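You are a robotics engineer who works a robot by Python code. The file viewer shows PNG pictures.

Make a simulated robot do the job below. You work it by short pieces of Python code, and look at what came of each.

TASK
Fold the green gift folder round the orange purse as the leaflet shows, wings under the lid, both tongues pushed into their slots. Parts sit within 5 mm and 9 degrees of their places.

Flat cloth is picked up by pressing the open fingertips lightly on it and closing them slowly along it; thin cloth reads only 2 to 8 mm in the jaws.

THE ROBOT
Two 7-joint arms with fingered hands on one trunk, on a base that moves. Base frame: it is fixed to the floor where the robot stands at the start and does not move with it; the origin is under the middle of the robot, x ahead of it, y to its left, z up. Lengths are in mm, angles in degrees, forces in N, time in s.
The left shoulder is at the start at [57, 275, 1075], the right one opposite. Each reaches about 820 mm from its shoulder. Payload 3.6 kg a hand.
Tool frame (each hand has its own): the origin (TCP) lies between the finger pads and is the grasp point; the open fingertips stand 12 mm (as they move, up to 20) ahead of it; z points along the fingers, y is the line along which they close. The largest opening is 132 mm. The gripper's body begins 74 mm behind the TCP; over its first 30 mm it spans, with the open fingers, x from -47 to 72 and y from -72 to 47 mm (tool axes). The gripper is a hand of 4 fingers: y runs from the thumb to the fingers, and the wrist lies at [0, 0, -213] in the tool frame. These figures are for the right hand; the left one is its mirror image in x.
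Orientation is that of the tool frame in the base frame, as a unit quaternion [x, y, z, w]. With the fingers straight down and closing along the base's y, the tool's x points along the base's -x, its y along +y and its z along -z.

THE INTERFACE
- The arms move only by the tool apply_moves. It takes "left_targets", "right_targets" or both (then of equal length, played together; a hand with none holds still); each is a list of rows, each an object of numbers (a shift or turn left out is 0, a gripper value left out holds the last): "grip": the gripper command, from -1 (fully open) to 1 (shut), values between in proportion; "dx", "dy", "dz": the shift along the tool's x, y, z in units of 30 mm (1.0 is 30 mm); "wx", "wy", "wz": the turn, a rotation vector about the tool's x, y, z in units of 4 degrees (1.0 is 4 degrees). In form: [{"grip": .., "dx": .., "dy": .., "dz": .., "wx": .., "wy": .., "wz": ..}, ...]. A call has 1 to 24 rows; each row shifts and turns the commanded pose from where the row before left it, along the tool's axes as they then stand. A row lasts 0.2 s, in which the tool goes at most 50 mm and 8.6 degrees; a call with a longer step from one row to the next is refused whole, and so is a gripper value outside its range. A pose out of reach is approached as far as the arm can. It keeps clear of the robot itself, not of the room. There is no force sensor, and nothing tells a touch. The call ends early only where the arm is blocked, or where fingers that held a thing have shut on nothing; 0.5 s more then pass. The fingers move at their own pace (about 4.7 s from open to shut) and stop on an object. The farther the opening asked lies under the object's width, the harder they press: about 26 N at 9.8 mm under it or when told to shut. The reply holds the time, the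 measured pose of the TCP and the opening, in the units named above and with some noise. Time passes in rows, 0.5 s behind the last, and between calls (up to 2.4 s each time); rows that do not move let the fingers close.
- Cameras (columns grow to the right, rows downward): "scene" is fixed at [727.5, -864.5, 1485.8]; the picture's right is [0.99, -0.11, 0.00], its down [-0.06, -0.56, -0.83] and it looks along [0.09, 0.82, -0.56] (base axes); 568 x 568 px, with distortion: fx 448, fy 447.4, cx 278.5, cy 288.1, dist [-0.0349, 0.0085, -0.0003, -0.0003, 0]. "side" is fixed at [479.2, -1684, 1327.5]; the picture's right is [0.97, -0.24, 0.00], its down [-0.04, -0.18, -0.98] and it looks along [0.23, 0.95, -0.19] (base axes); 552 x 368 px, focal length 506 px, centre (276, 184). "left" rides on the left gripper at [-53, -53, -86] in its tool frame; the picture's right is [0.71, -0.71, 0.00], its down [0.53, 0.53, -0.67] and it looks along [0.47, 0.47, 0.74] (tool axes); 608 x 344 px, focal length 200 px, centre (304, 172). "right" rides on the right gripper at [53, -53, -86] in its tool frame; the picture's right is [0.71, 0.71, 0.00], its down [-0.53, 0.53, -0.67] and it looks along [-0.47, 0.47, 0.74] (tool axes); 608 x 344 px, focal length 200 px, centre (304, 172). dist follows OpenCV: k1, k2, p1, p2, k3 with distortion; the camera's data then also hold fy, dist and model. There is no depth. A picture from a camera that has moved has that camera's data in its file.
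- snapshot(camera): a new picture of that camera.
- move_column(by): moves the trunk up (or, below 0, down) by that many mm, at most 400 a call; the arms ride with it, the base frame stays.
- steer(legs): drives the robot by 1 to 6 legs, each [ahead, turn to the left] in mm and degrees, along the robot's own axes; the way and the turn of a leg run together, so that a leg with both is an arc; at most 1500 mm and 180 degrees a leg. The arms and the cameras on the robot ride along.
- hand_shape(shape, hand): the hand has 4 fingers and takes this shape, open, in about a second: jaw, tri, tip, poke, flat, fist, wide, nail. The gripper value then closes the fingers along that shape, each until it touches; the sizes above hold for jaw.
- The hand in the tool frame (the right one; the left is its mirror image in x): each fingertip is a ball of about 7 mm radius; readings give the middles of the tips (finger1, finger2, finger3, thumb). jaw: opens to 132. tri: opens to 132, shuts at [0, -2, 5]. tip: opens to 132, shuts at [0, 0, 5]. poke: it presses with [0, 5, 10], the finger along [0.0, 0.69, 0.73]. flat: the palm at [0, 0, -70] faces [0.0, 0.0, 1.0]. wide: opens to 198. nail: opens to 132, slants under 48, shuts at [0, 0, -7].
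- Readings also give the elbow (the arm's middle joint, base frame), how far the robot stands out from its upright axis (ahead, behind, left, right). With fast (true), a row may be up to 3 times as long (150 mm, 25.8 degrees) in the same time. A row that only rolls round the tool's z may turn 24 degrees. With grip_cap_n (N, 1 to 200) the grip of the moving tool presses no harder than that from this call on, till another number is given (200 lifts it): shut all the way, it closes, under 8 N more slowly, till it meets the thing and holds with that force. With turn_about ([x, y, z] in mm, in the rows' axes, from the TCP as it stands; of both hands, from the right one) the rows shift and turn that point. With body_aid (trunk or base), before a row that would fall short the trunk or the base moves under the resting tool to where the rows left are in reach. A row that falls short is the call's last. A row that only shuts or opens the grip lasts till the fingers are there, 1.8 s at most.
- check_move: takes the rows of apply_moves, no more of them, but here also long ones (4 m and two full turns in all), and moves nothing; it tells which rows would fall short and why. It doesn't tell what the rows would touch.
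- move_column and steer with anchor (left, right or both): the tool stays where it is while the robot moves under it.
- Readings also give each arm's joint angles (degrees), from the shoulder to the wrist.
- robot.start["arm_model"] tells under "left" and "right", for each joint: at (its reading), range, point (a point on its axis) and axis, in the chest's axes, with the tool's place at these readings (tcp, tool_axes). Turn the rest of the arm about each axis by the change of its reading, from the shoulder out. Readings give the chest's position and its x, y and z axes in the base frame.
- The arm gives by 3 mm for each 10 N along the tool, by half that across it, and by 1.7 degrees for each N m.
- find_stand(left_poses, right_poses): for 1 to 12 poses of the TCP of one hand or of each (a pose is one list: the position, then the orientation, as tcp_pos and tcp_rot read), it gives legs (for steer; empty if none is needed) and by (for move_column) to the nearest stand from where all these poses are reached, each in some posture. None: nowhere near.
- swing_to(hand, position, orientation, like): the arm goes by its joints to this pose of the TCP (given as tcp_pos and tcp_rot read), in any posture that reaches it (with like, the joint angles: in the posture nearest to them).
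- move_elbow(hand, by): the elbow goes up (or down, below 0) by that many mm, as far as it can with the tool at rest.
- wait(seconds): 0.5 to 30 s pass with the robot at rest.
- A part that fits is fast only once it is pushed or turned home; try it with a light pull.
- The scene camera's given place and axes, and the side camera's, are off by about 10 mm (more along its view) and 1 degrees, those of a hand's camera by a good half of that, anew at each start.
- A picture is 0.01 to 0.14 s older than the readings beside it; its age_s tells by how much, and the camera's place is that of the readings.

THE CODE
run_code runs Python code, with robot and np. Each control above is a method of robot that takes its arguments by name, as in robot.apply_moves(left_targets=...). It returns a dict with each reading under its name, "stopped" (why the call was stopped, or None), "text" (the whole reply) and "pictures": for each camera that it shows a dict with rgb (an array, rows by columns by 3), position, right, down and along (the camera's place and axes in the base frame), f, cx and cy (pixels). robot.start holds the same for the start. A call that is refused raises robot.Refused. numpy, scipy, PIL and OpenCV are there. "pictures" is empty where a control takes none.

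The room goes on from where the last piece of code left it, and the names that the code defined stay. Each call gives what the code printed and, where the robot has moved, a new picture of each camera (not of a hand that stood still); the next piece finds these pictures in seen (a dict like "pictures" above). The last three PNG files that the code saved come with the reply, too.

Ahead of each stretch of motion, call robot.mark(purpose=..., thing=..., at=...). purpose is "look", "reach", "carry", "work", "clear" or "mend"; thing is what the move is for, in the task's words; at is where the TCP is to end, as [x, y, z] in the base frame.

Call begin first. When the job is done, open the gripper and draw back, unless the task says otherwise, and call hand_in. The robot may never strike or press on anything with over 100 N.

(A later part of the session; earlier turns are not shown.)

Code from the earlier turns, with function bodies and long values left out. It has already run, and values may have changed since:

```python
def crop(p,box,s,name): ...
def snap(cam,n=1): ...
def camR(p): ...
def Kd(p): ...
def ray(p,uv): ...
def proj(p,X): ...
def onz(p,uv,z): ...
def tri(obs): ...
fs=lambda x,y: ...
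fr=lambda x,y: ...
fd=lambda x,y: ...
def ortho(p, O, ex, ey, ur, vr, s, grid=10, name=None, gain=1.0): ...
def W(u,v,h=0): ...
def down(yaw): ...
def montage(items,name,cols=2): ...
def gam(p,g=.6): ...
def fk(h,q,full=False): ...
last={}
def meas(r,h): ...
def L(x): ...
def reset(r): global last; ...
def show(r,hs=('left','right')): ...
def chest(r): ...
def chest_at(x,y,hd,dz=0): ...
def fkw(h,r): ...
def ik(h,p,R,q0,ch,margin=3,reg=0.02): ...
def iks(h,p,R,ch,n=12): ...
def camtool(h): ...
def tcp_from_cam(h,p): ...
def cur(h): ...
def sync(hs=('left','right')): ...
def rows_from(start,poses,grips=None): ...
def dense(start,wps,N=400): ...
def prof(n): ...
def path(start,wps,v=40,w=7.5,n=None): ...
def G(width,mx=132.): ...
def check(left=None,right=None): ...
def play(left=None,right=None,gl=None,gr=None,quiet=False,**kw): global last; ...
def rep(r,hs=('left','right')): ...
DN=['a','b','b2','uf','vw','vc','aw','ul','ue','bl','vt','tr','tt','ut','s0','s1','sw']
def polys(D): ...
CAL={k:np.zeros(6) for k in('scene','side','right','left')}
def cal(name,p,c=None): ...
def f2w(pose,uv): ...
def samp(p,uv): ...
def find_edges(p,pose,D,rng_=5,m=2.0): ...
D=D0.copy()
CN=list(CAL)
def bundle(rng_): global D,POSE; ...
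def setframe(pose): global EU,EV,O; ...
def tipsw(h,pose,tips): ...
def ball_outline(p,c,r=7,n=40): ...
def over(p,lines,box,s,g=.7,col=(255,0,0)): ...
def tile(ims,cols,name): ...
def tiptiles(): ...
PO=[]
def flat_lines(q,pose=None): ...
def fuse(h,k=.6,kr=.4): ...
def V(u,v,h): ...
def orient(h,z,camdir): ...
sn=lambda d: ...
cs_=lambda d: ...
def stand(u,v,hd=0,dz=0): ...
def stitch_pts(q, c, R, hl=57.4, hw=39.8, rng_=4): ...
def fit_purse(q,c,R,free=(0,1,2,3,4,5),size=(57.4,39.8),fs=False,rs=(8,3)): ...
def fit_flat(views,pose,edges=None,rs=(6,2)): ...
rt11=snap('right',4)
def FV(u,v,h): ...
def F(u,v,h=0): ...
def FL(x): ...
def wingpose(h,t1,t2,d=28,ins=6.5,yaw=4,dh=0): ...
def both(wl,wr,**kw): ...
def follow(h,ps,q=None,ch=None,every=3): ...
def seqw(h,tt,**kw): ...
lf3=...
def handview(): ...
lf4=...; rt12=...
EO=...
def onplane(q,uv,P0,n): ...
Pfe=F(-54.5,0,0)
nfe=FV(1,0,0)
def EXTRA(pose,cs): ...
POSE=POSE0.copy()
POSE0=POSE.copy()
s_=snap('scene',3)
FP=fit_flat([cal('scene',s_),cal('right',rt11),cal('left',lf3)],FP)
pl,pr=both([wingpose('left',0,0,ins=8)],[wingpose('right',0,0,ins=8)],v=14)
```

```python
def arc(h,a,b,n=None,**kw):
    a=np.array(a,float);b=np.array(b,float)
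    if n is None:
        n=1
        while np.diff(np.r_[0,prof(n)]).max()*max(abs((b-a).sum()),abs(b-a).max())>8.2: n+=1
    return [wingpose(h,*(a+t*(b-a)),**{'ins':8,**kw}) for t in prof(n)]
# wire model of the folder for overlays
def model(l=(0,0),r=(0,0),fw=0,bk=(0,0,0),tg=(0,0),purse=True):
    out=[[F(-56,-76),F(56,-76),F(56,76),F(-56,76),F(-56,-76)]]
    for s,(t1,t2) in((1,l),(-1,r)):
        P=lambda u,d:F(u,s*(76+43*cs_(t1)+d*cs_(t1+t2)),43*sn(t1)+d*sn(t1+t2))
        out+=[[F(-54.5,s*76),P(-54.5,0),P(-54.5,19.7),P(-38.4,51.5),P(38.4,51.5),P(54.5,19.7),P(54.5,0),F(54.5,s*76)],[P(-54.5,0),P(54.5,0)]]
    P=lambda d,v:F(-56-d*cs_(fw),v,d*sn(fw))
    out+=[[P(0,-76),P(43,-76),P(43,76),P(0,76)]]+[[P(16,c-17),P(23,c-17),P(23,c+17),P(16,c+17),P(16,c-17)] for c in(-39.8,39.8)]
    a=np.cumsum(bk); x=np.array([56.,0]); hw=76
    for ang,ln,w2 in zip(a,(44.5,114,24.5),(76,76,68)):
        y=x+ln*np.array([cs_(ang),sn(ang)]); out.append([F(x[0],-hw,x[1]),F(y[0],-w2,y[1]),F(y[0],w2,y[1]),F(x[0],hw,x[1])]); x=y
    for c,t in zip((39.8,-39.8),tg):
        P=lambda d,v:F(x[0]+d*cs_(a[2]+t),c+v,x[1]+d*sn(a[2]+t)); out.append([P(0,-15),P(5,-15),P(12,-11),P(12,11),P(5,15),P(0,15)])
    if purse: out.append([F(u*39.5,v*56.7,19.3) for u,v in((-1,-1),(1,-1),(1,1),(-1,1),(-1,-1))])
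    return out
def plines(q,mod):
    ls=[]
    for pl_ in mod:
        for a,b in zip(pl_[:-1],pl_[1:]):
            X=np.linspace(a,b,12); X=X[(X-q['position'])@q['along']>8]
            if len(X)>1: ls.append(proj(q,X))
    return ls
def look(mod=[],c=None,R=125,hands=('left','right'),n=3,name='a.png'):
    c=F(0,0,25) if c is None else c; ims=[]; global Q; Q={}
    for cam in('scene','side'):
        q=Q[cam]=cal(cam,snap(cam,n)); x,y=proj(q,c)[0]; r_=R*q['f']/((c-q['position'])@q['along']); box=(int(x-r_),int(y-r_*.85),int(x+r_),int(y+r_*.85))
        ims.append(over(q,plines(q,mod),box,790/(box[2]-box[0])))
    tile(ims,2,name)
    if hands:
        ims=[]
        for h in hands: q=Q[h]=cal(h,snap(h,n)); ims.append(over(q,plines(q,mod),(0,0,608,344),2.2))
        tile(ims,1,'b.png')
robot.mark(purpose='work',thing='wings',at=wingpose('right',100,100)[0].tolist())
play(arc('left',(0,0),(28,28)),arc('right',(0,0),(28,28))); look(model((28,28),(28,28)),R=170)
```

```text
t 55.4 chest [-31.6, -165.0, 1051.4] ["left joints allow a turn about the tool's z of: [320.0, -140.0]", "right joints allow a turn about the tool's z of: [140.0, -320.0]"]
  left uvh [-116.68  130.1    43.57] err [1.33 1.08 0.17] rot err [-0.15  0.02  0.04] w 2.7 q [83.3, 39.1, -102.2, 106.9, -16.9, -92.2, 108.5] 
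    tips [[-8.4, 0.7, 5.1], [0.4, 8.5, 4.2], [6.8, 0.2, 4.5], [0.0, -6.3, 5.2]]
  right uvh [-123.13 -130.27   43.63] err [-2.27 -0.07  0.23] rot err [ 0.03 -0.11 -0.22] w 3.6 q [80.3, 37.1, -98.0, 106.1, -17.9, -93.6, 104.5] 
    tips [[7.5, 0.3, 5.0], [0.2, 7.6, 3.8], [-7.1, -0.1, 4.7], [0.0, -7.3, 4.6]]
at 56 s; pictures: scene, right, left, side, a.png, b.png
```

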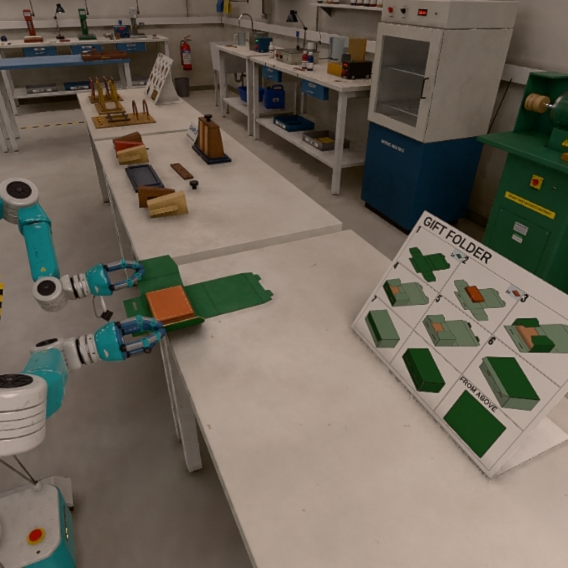

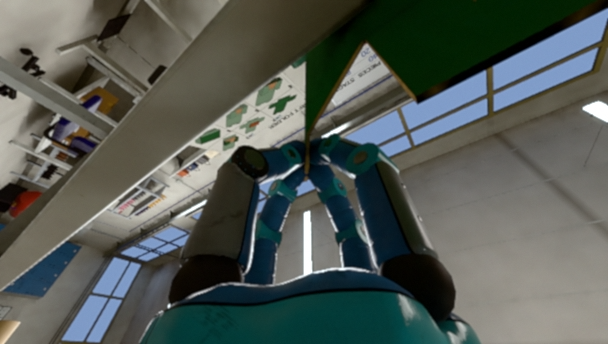

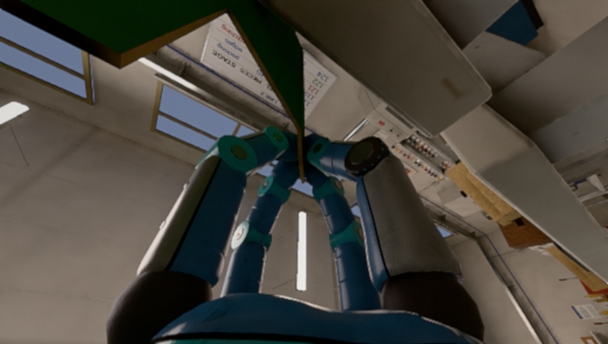

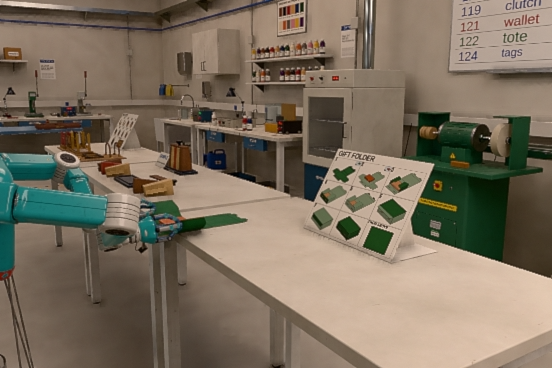

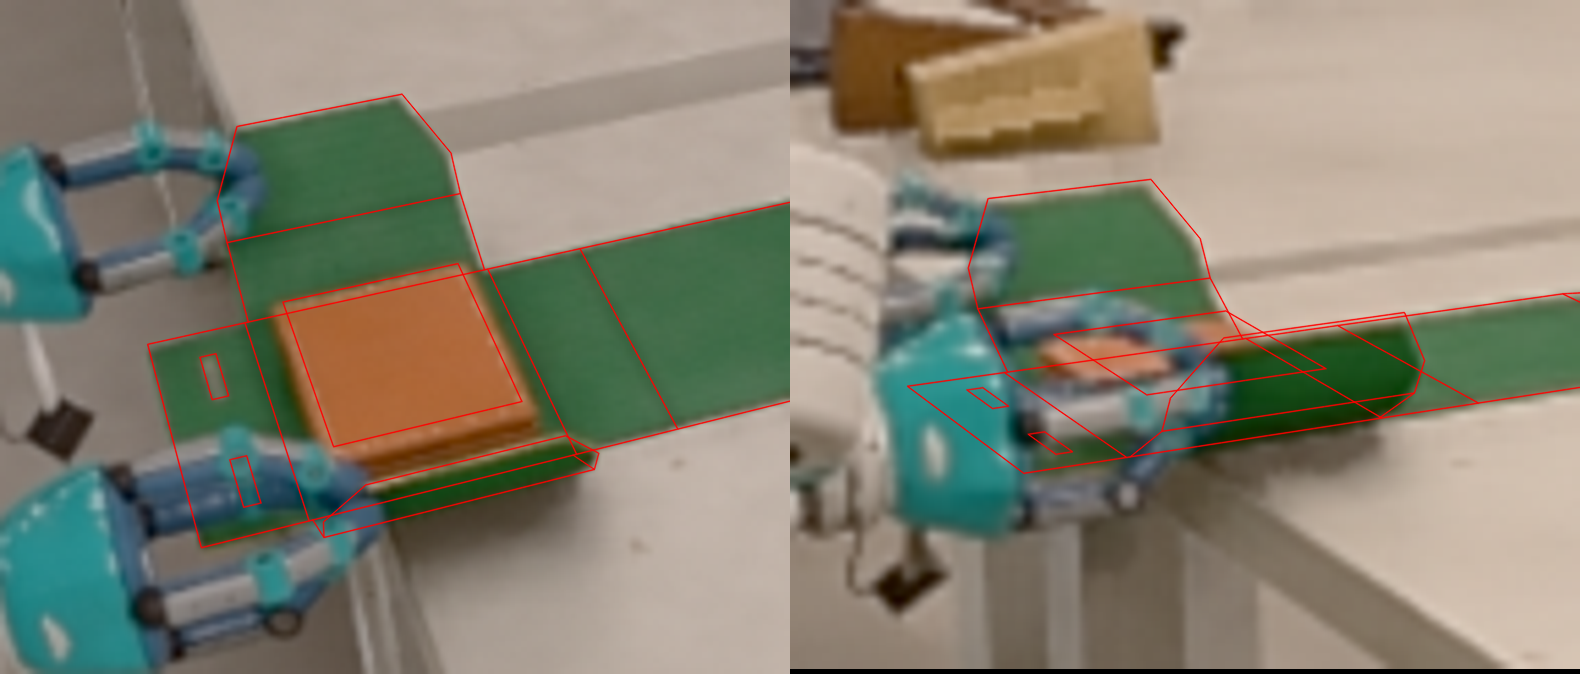

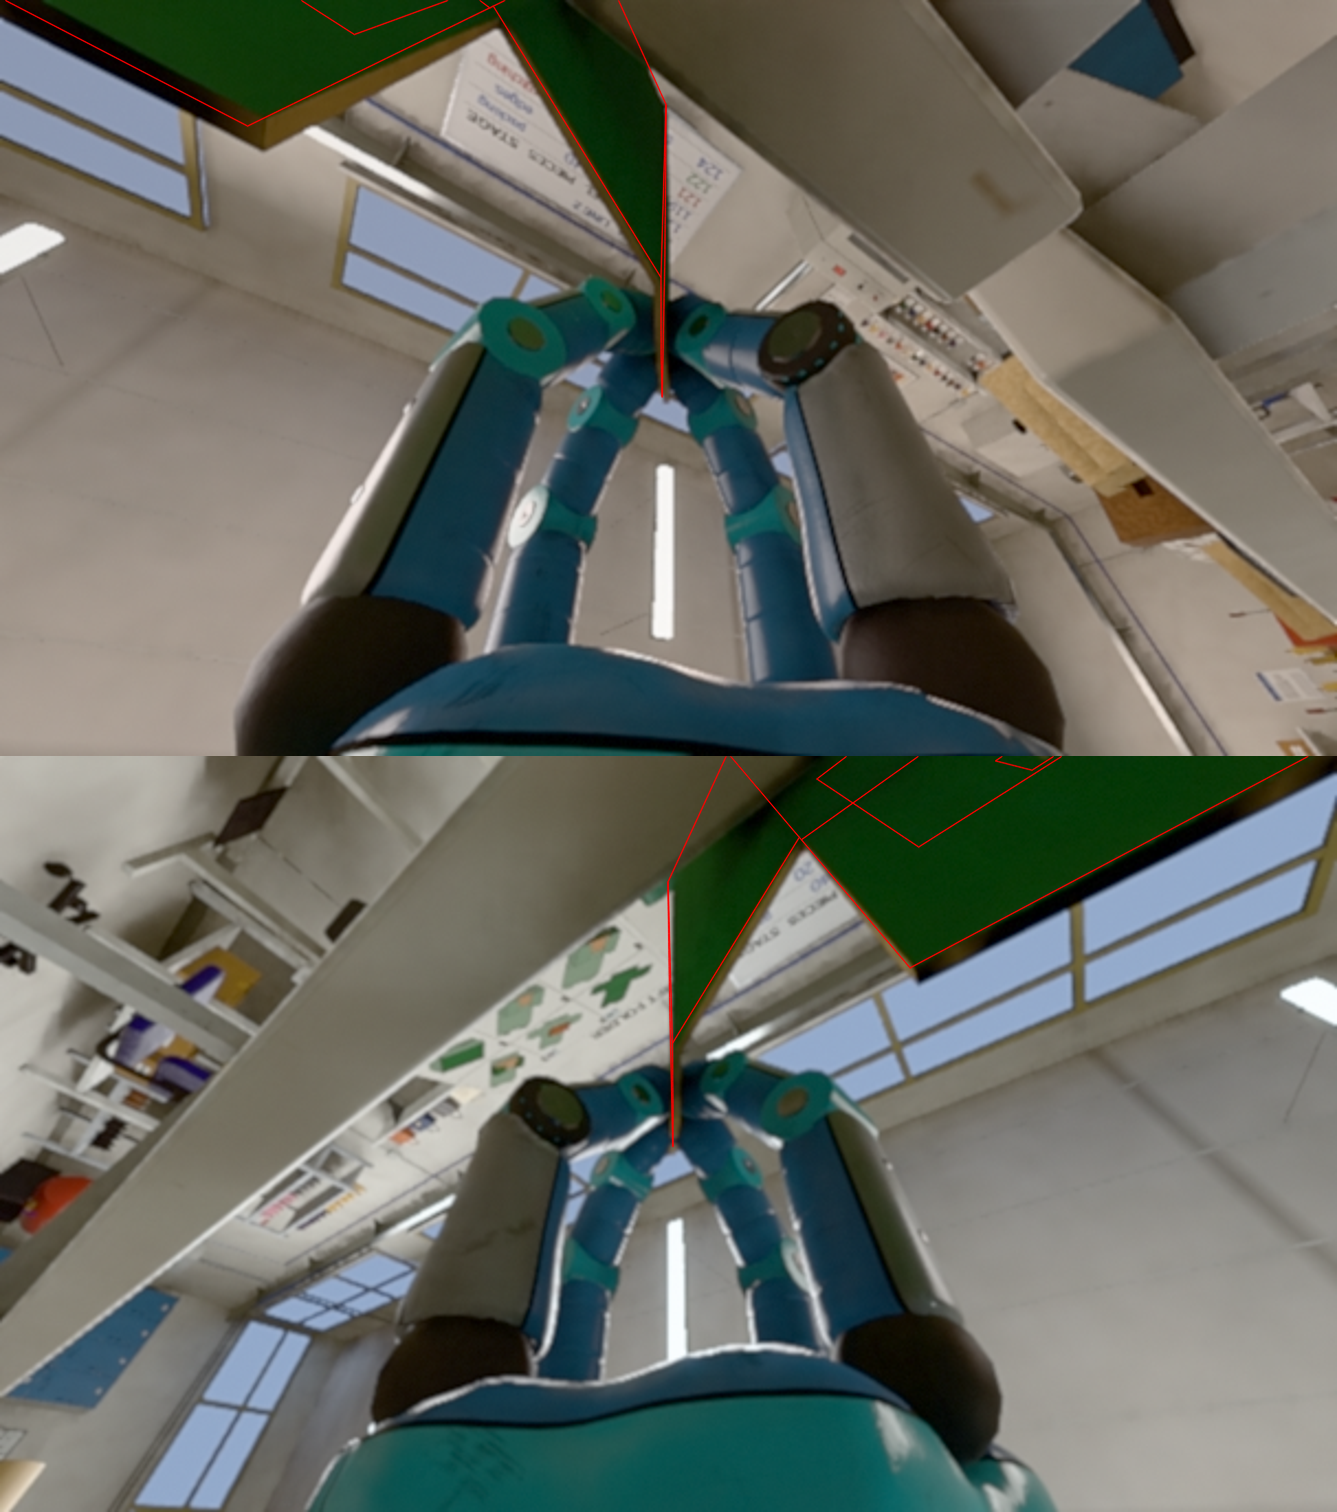

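```python
fuse('left',.3,.2);fuse('right',.3,.2)
pl,pr=arc('left',(28,28),(70,70)),arc('right',(28,28),(70,70))
if check(pl,pr): play(pl,pr); look(model((70,70),(70,70)),R=140)
```

```text
every row is in reach
left fingertips at the last pose, as now bent (base frame): [[502.0, 89.0, 902.0], [504.0, 81.0, 909.0], [502.0, 88.0, 917.0], [500.0, 95.0, 911.0]]
right fingertips at the last pose, as now bent (base frame): [[545.0, -43.0, 901.0], [541.0, -35.0, 908.0], [544.0, -42.0, 916.0], [547.0, -49.0, 910.0]]
t 58.8 chest [-31.6, -165.0, 1051.2] ["left joints allow a turn about the tool's z of: [70.0, -220.0]", "right joints allow a turn about the tool's z of: [220.0, -70.0]"]
  left uvh [-119.45   69.86   57.16] err [-0.78  1.19 -1.25] rot err [ 0.04  0.12 -0.04] w 3.3 q [105.8, 25.3, -123.6, 104.3, 1.7, -91.8, 45.5] 
    tips [[-8.4, 0.7, 5.1], [0.4, 8.5, 4.2], [6.8, 0.2, 4.5], [0.0, -6.3, 5.2]]
  right uvh [-121.89  -69.03   58.25] err [-1.69  0.81 -0.15] rot err [-0.04 -0.09  0.23] w 3.4 q [104.1, 24.1, -120.7, 102.6, 1.9, -92.8, 42.6] 
    tips [[7.5, 0.3, 5.0], [-0.6, 8.6, 4.8], [-7.1, -0.1, 4.7], [0.0, -7.3, 4.6]]
at 59 s; pictures: scene, right, left, side, a.png, b.png
```

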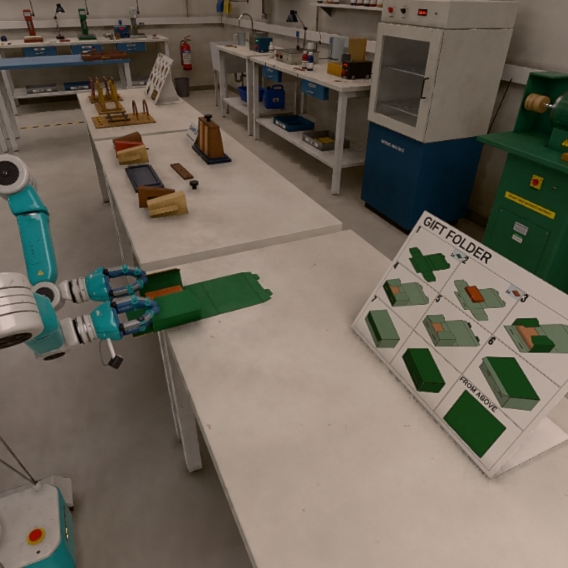

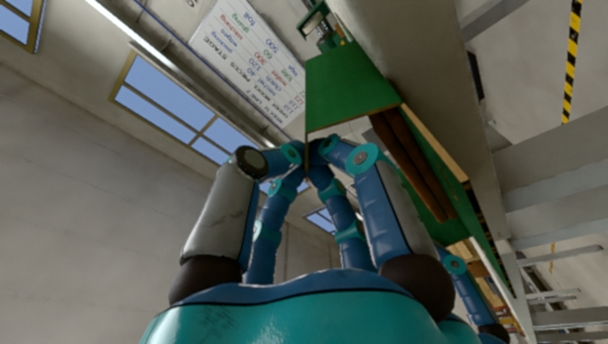

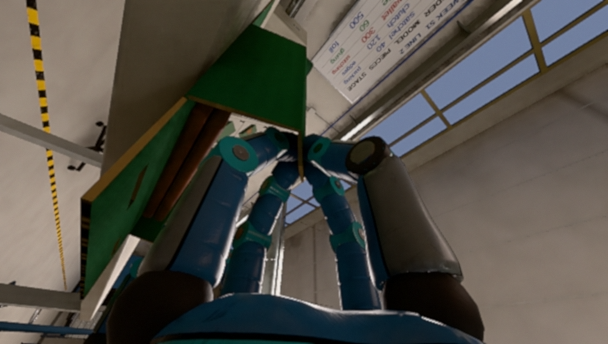

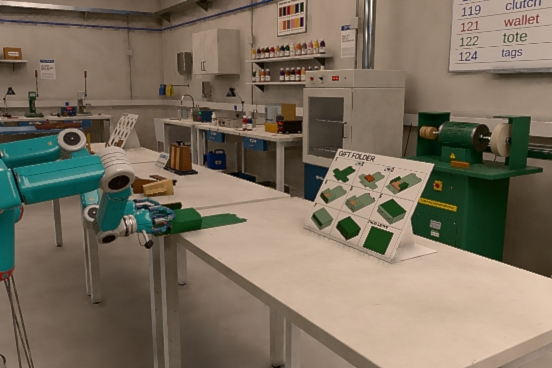

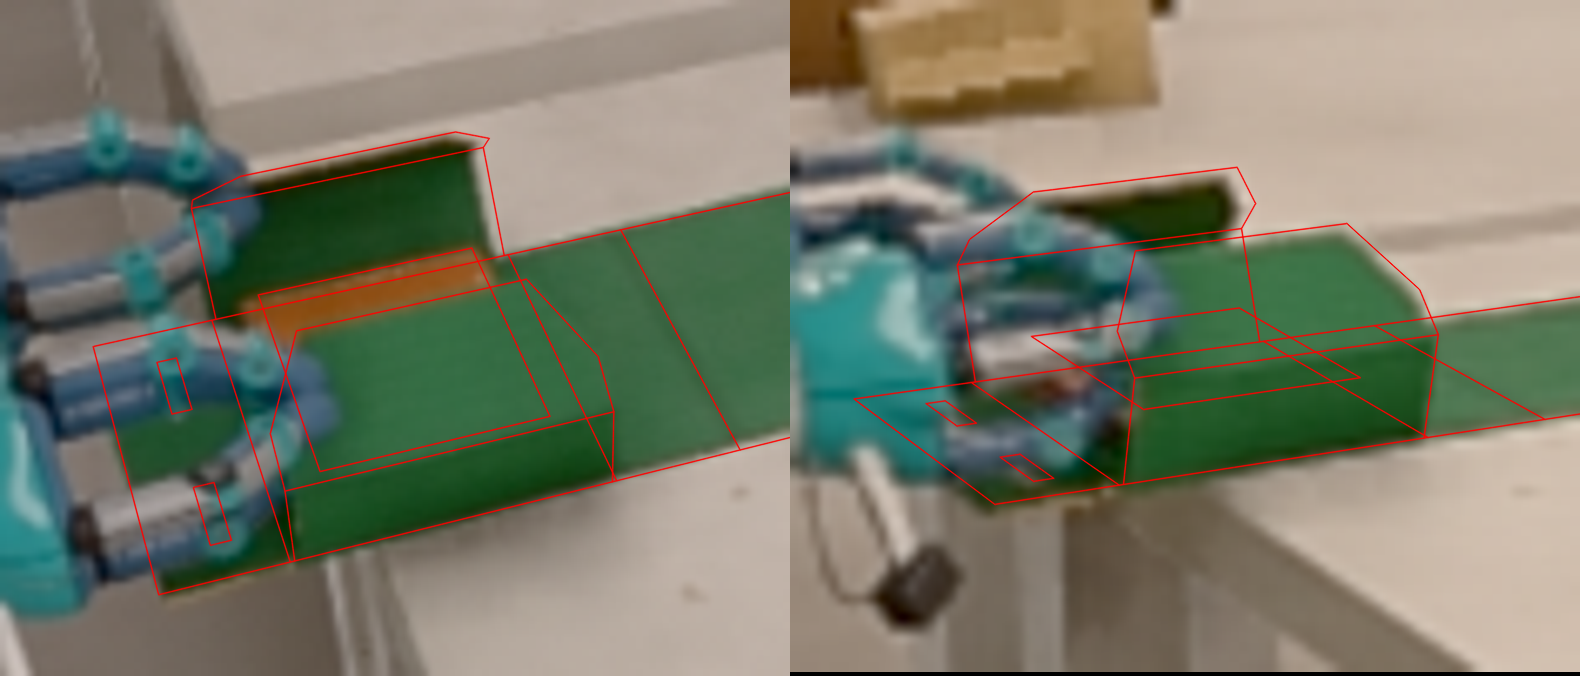

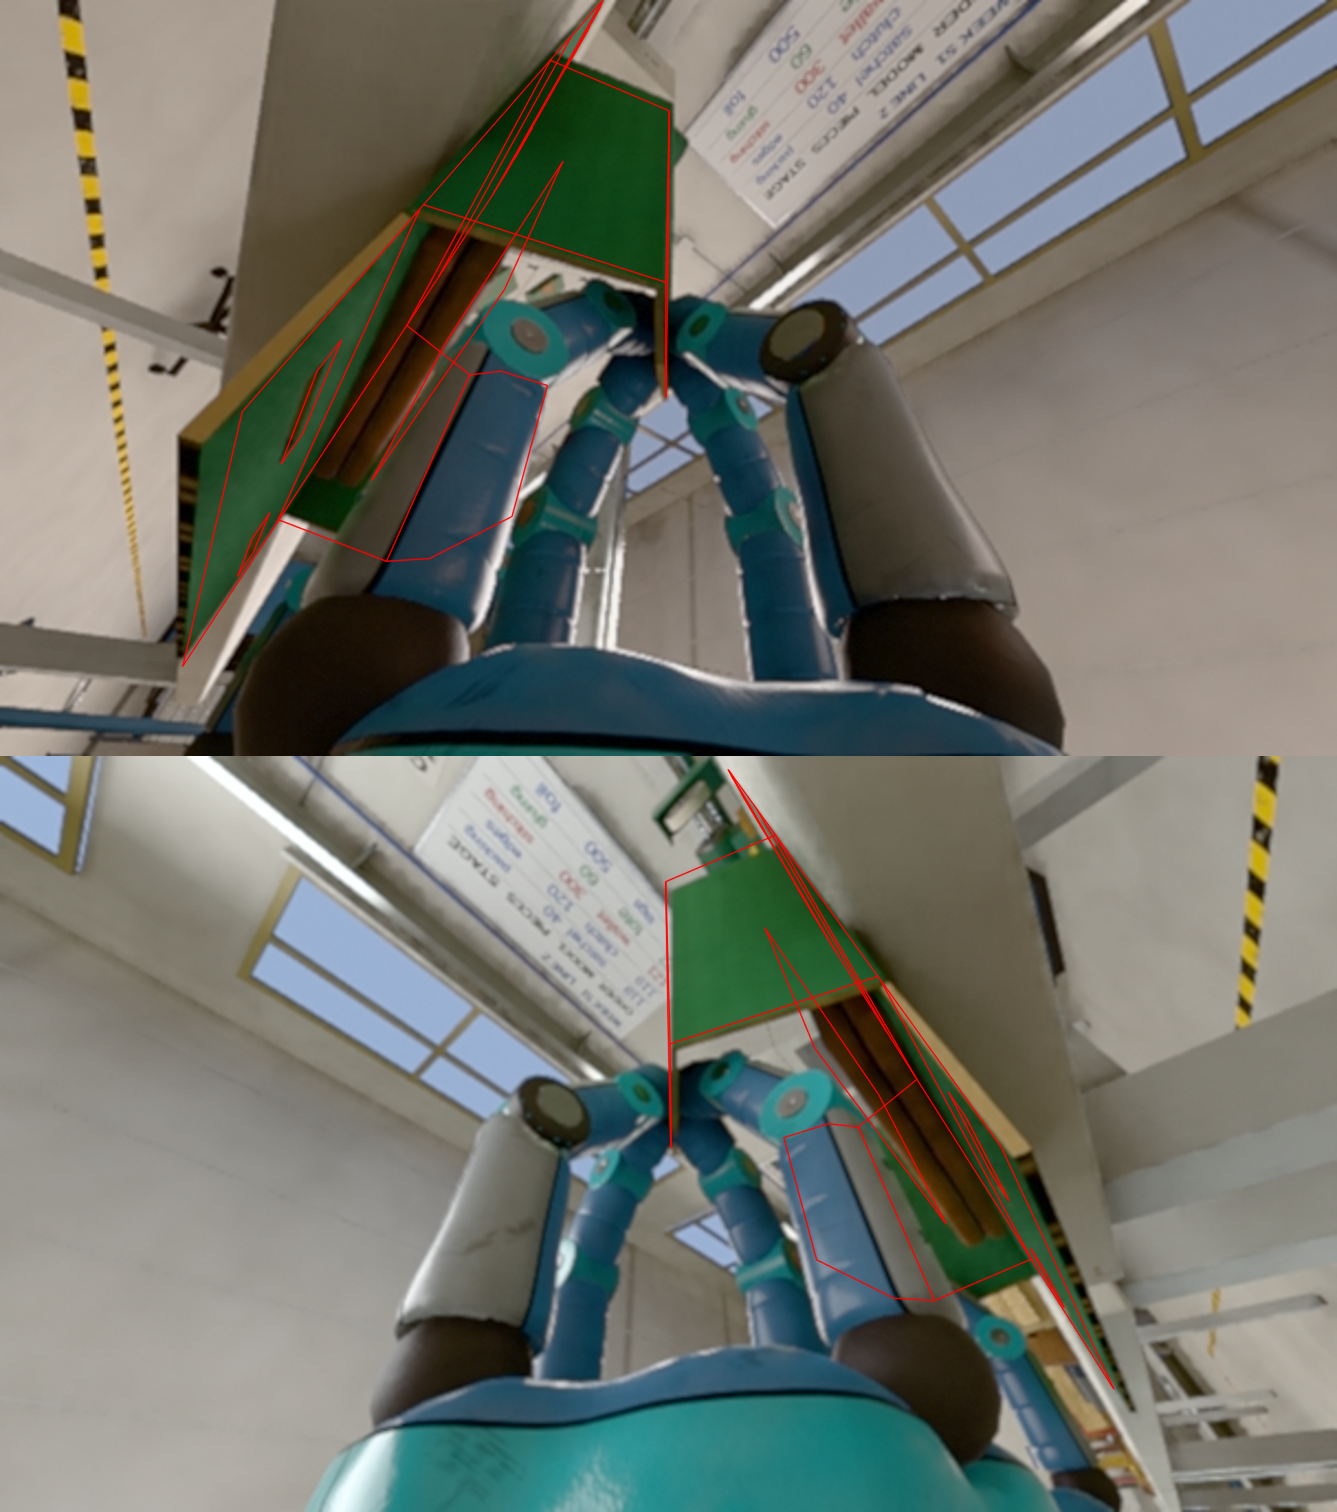

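```python
_wp=wingpose
def wingpose(h,t1,t2,**kw):
    p,R=_wp(h,t1,t2,**kw); s=1 if h=='left' else -1; f=t1+t2; return p+.8*FV(0,-s*sn(f),cs_(f)-1),R
for a_,b_ in(((188,440),(1112,1380-757)),((183,660),(1028,1155-757)),((412,213),(1034,1275-757))):
    X,e=tri([(Q['left'],np.array(a_)/2.2),(Q['right'],np.array(b_)/2.2)]); print(FL(X),e)
pr=arc('right',(70,70),(100,100))
if check(None,pr): play(None,pr); look(model((70,70),(100,100)),R=140)
```

```text
[-98.66  67.04  -2.24] [array([9.7, 0.4]), array([3.3, 0.6])]
[-98.43 -71.54  -1.45] [array([-2.1,  0.2]), array([-4. ,  0.8])]
[-59.65  77.27   0.83] [array([3.1, 1.7]), array([ 1.5, -0.2])]
every row is in reach
right fingertips at the last pose, as now bent (base frame): [[539.0, -24.0, 878.0], [535.0, -14.0, 874.0], [534.0, -11.0, 884.0], [537.0, -20.0, 888.0]]
t 61.5 chest [-32.0, -164.6, 1054.0] ["right joints allow a turn about the tool's z of: [270.0, -30.0]"]
  right uvh [-120.12  -42.06   32.45] err [-0.22  1.02  1.23] rot err [-0.07  0.06  0.08] w 3.1 q [108.9, 14.9, -127.6, 97.4, 11.9, -88.1, -9.0] 
    tips [[7.5, 0.3, 5.0], [-0.6, 8.6, 4.8], [-7.1, -0.1, 4.7], [0.0, -7.3, 4.6]]
at 61 s; pictures: scene, right, side, a.png, b.png
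```

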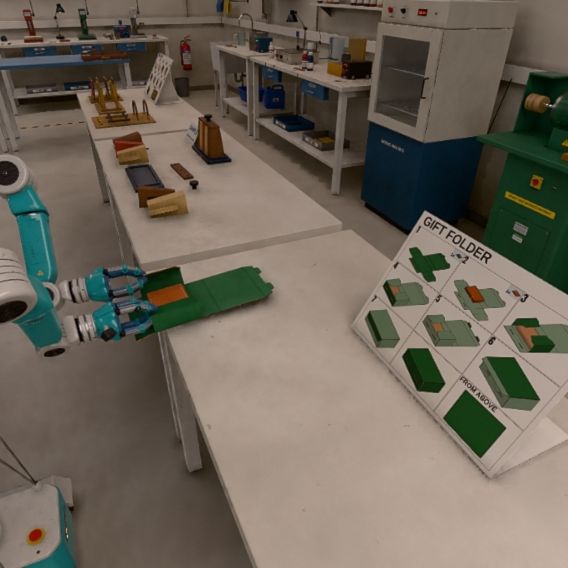

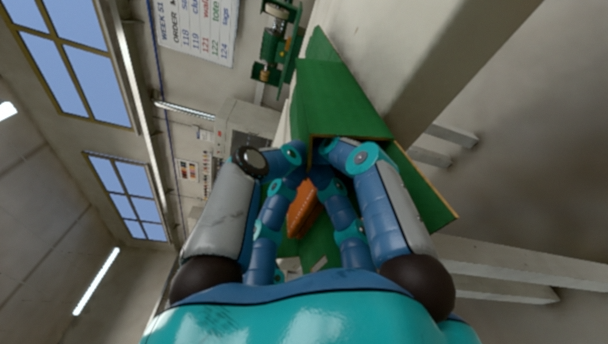

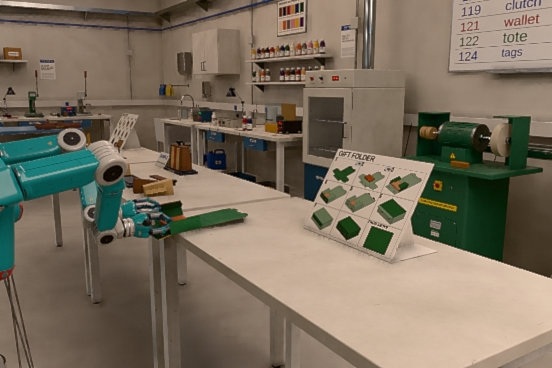

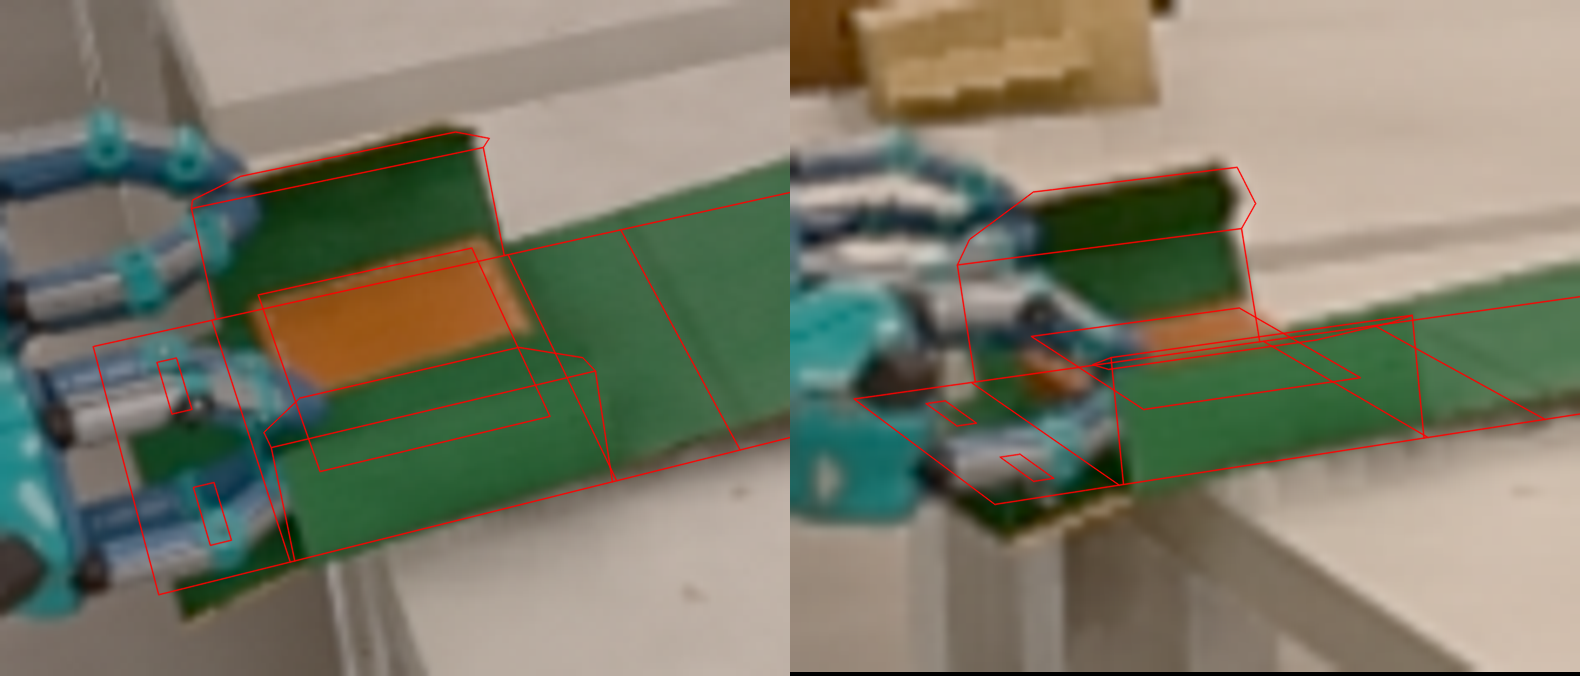

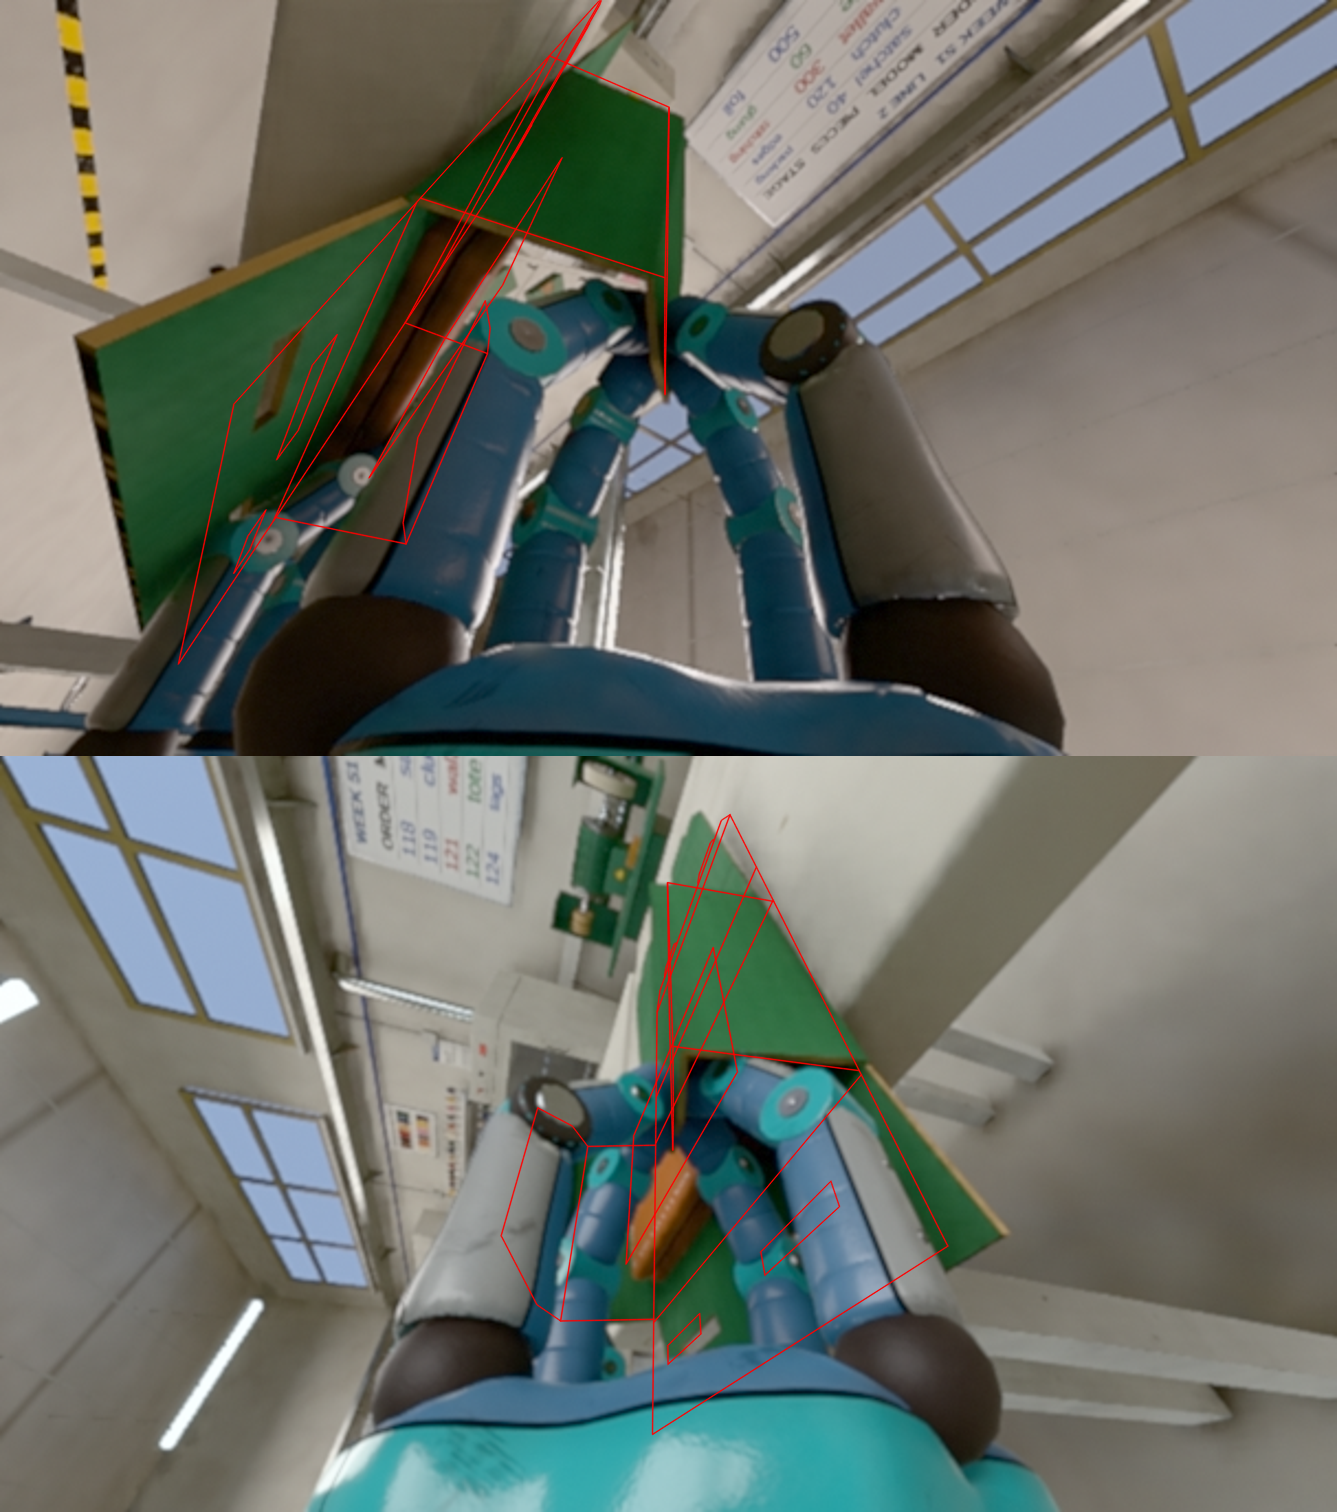

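```python
pr=arc('right',(100,100),(84,84)); pr.append(pr[-1])
play(None,pr,gr=[None]*(len(pr)-1)+[G(20)]); look(model((70,70),(84,84)),R=140)
```

```text
t 64.0 chest [-31.5, -164.5, 1053.9] ["right joints allow a turn about the tool's z of: [250.0, -70.0]"]
  right uvh [-120.07  -53.34   46.3 ] err [-0.05  0.19 -0.7 ] rot err [-0.03  0.07  0.07] w 21.8 q [102.0, 22.6, -118.5, 100.3, 1.9, -91.0, 12.7] 
    tips [[15.0, 0.0, 5.1], [-0.3, 16.1, 4.4], [-20.0, -0.2, 5.4], [0.0, -16.6, 5.0]]
at 64 s; pictures: scene, right, side, a.png, b.png
```

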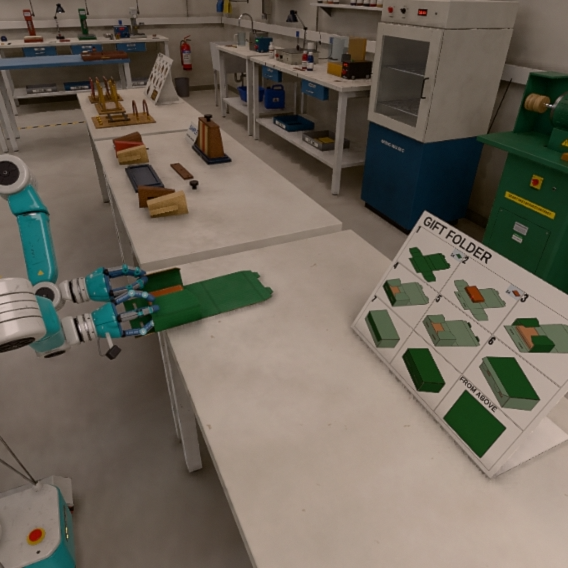

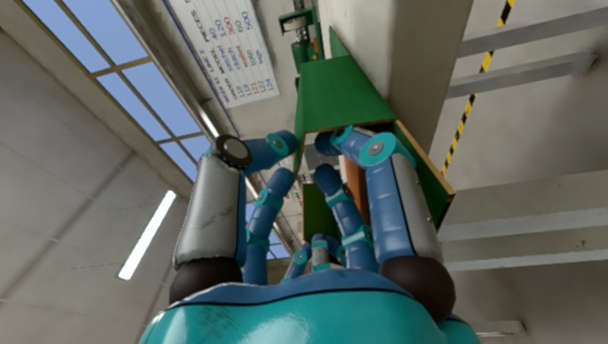

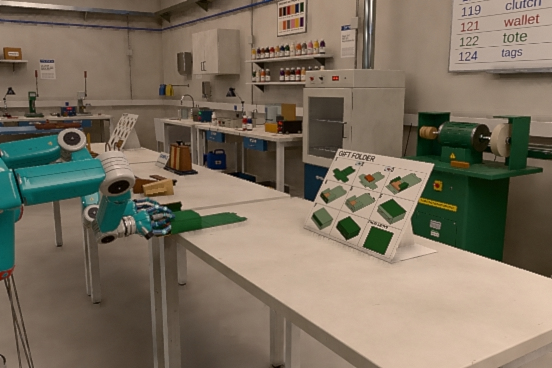

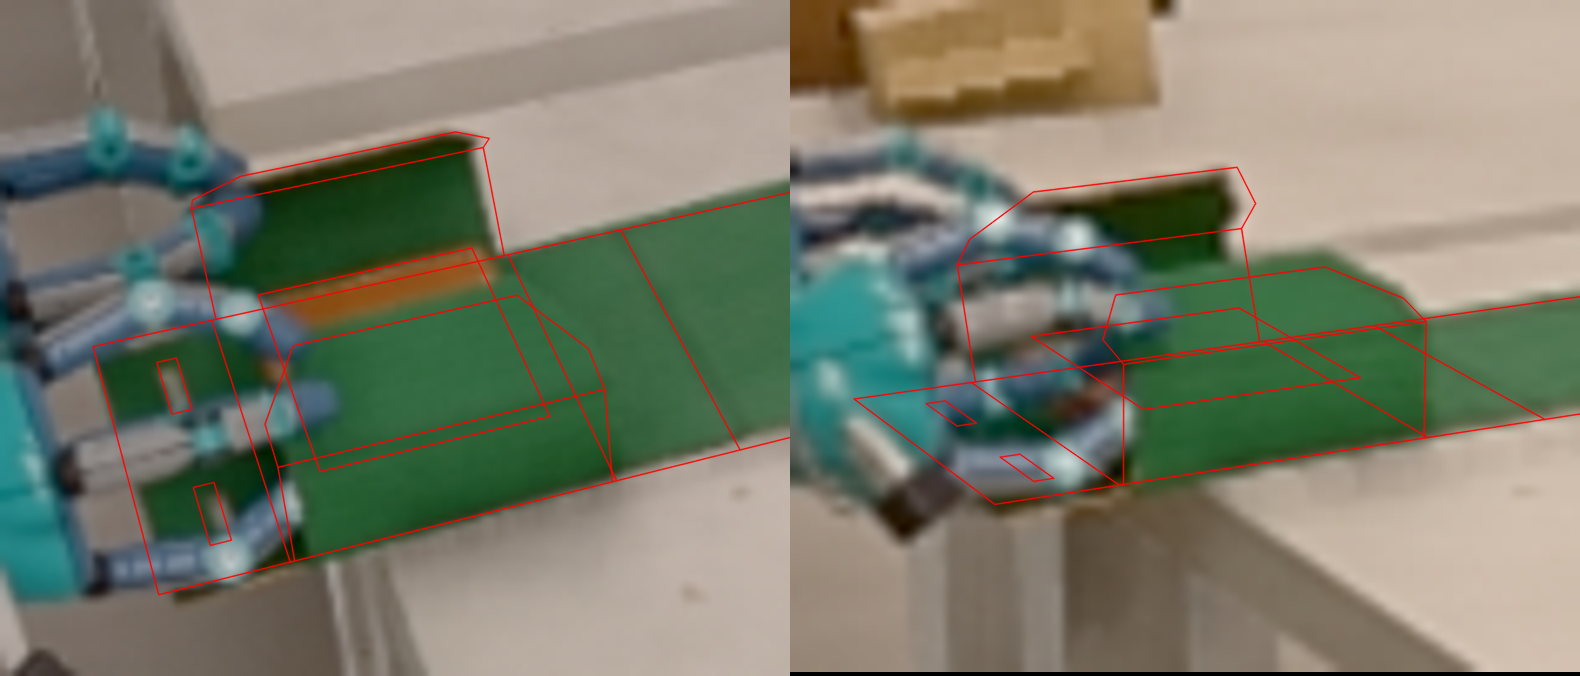

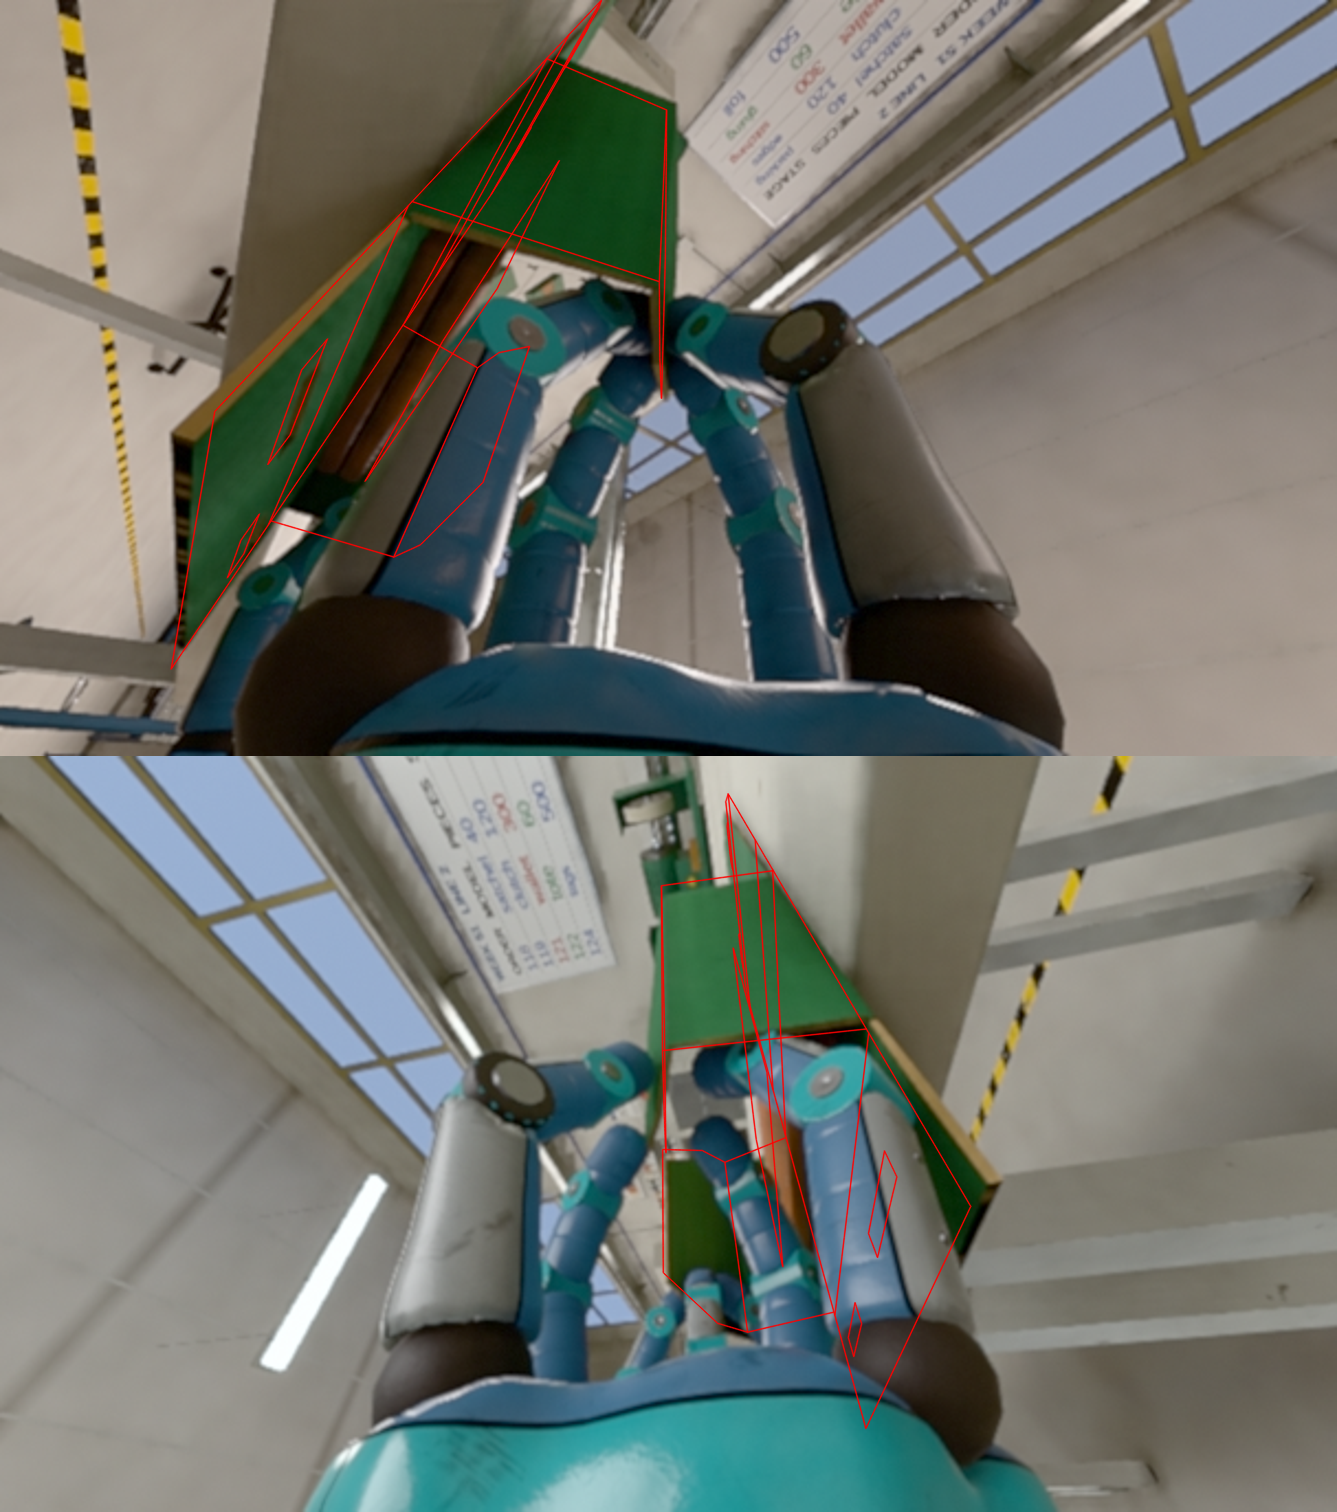

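```python
pr=arc('right',(84,84),(80,68),d=30)
play(None,pr,gr=G(28)); look(model((70,70),(80,68)),R=140,hands=('right',))
```

```text
t 65.3 chest [-31.5, -164.5, 1053.8] ["right joints allow a turn about the tool's z of: [230.0, -90.0]"]
  right uvh [-120.16  -59.02   56.02] err [-0.1  -0.84 -0.75] rot err [-0.18  0.09  0.02] w 28.0 q [97.9, 25.6, -112.8, 101.2, -2.6, -92.3, 26.4] 
    tips [[20.7, -0.8, 4.6], [0.2, 20.0, 4.5], [-20.3, -0.5, 4.8], [-0.2, -20.3, 4.9]]
at 65 s; pictures: scene, right, side, a.png, b.png
```

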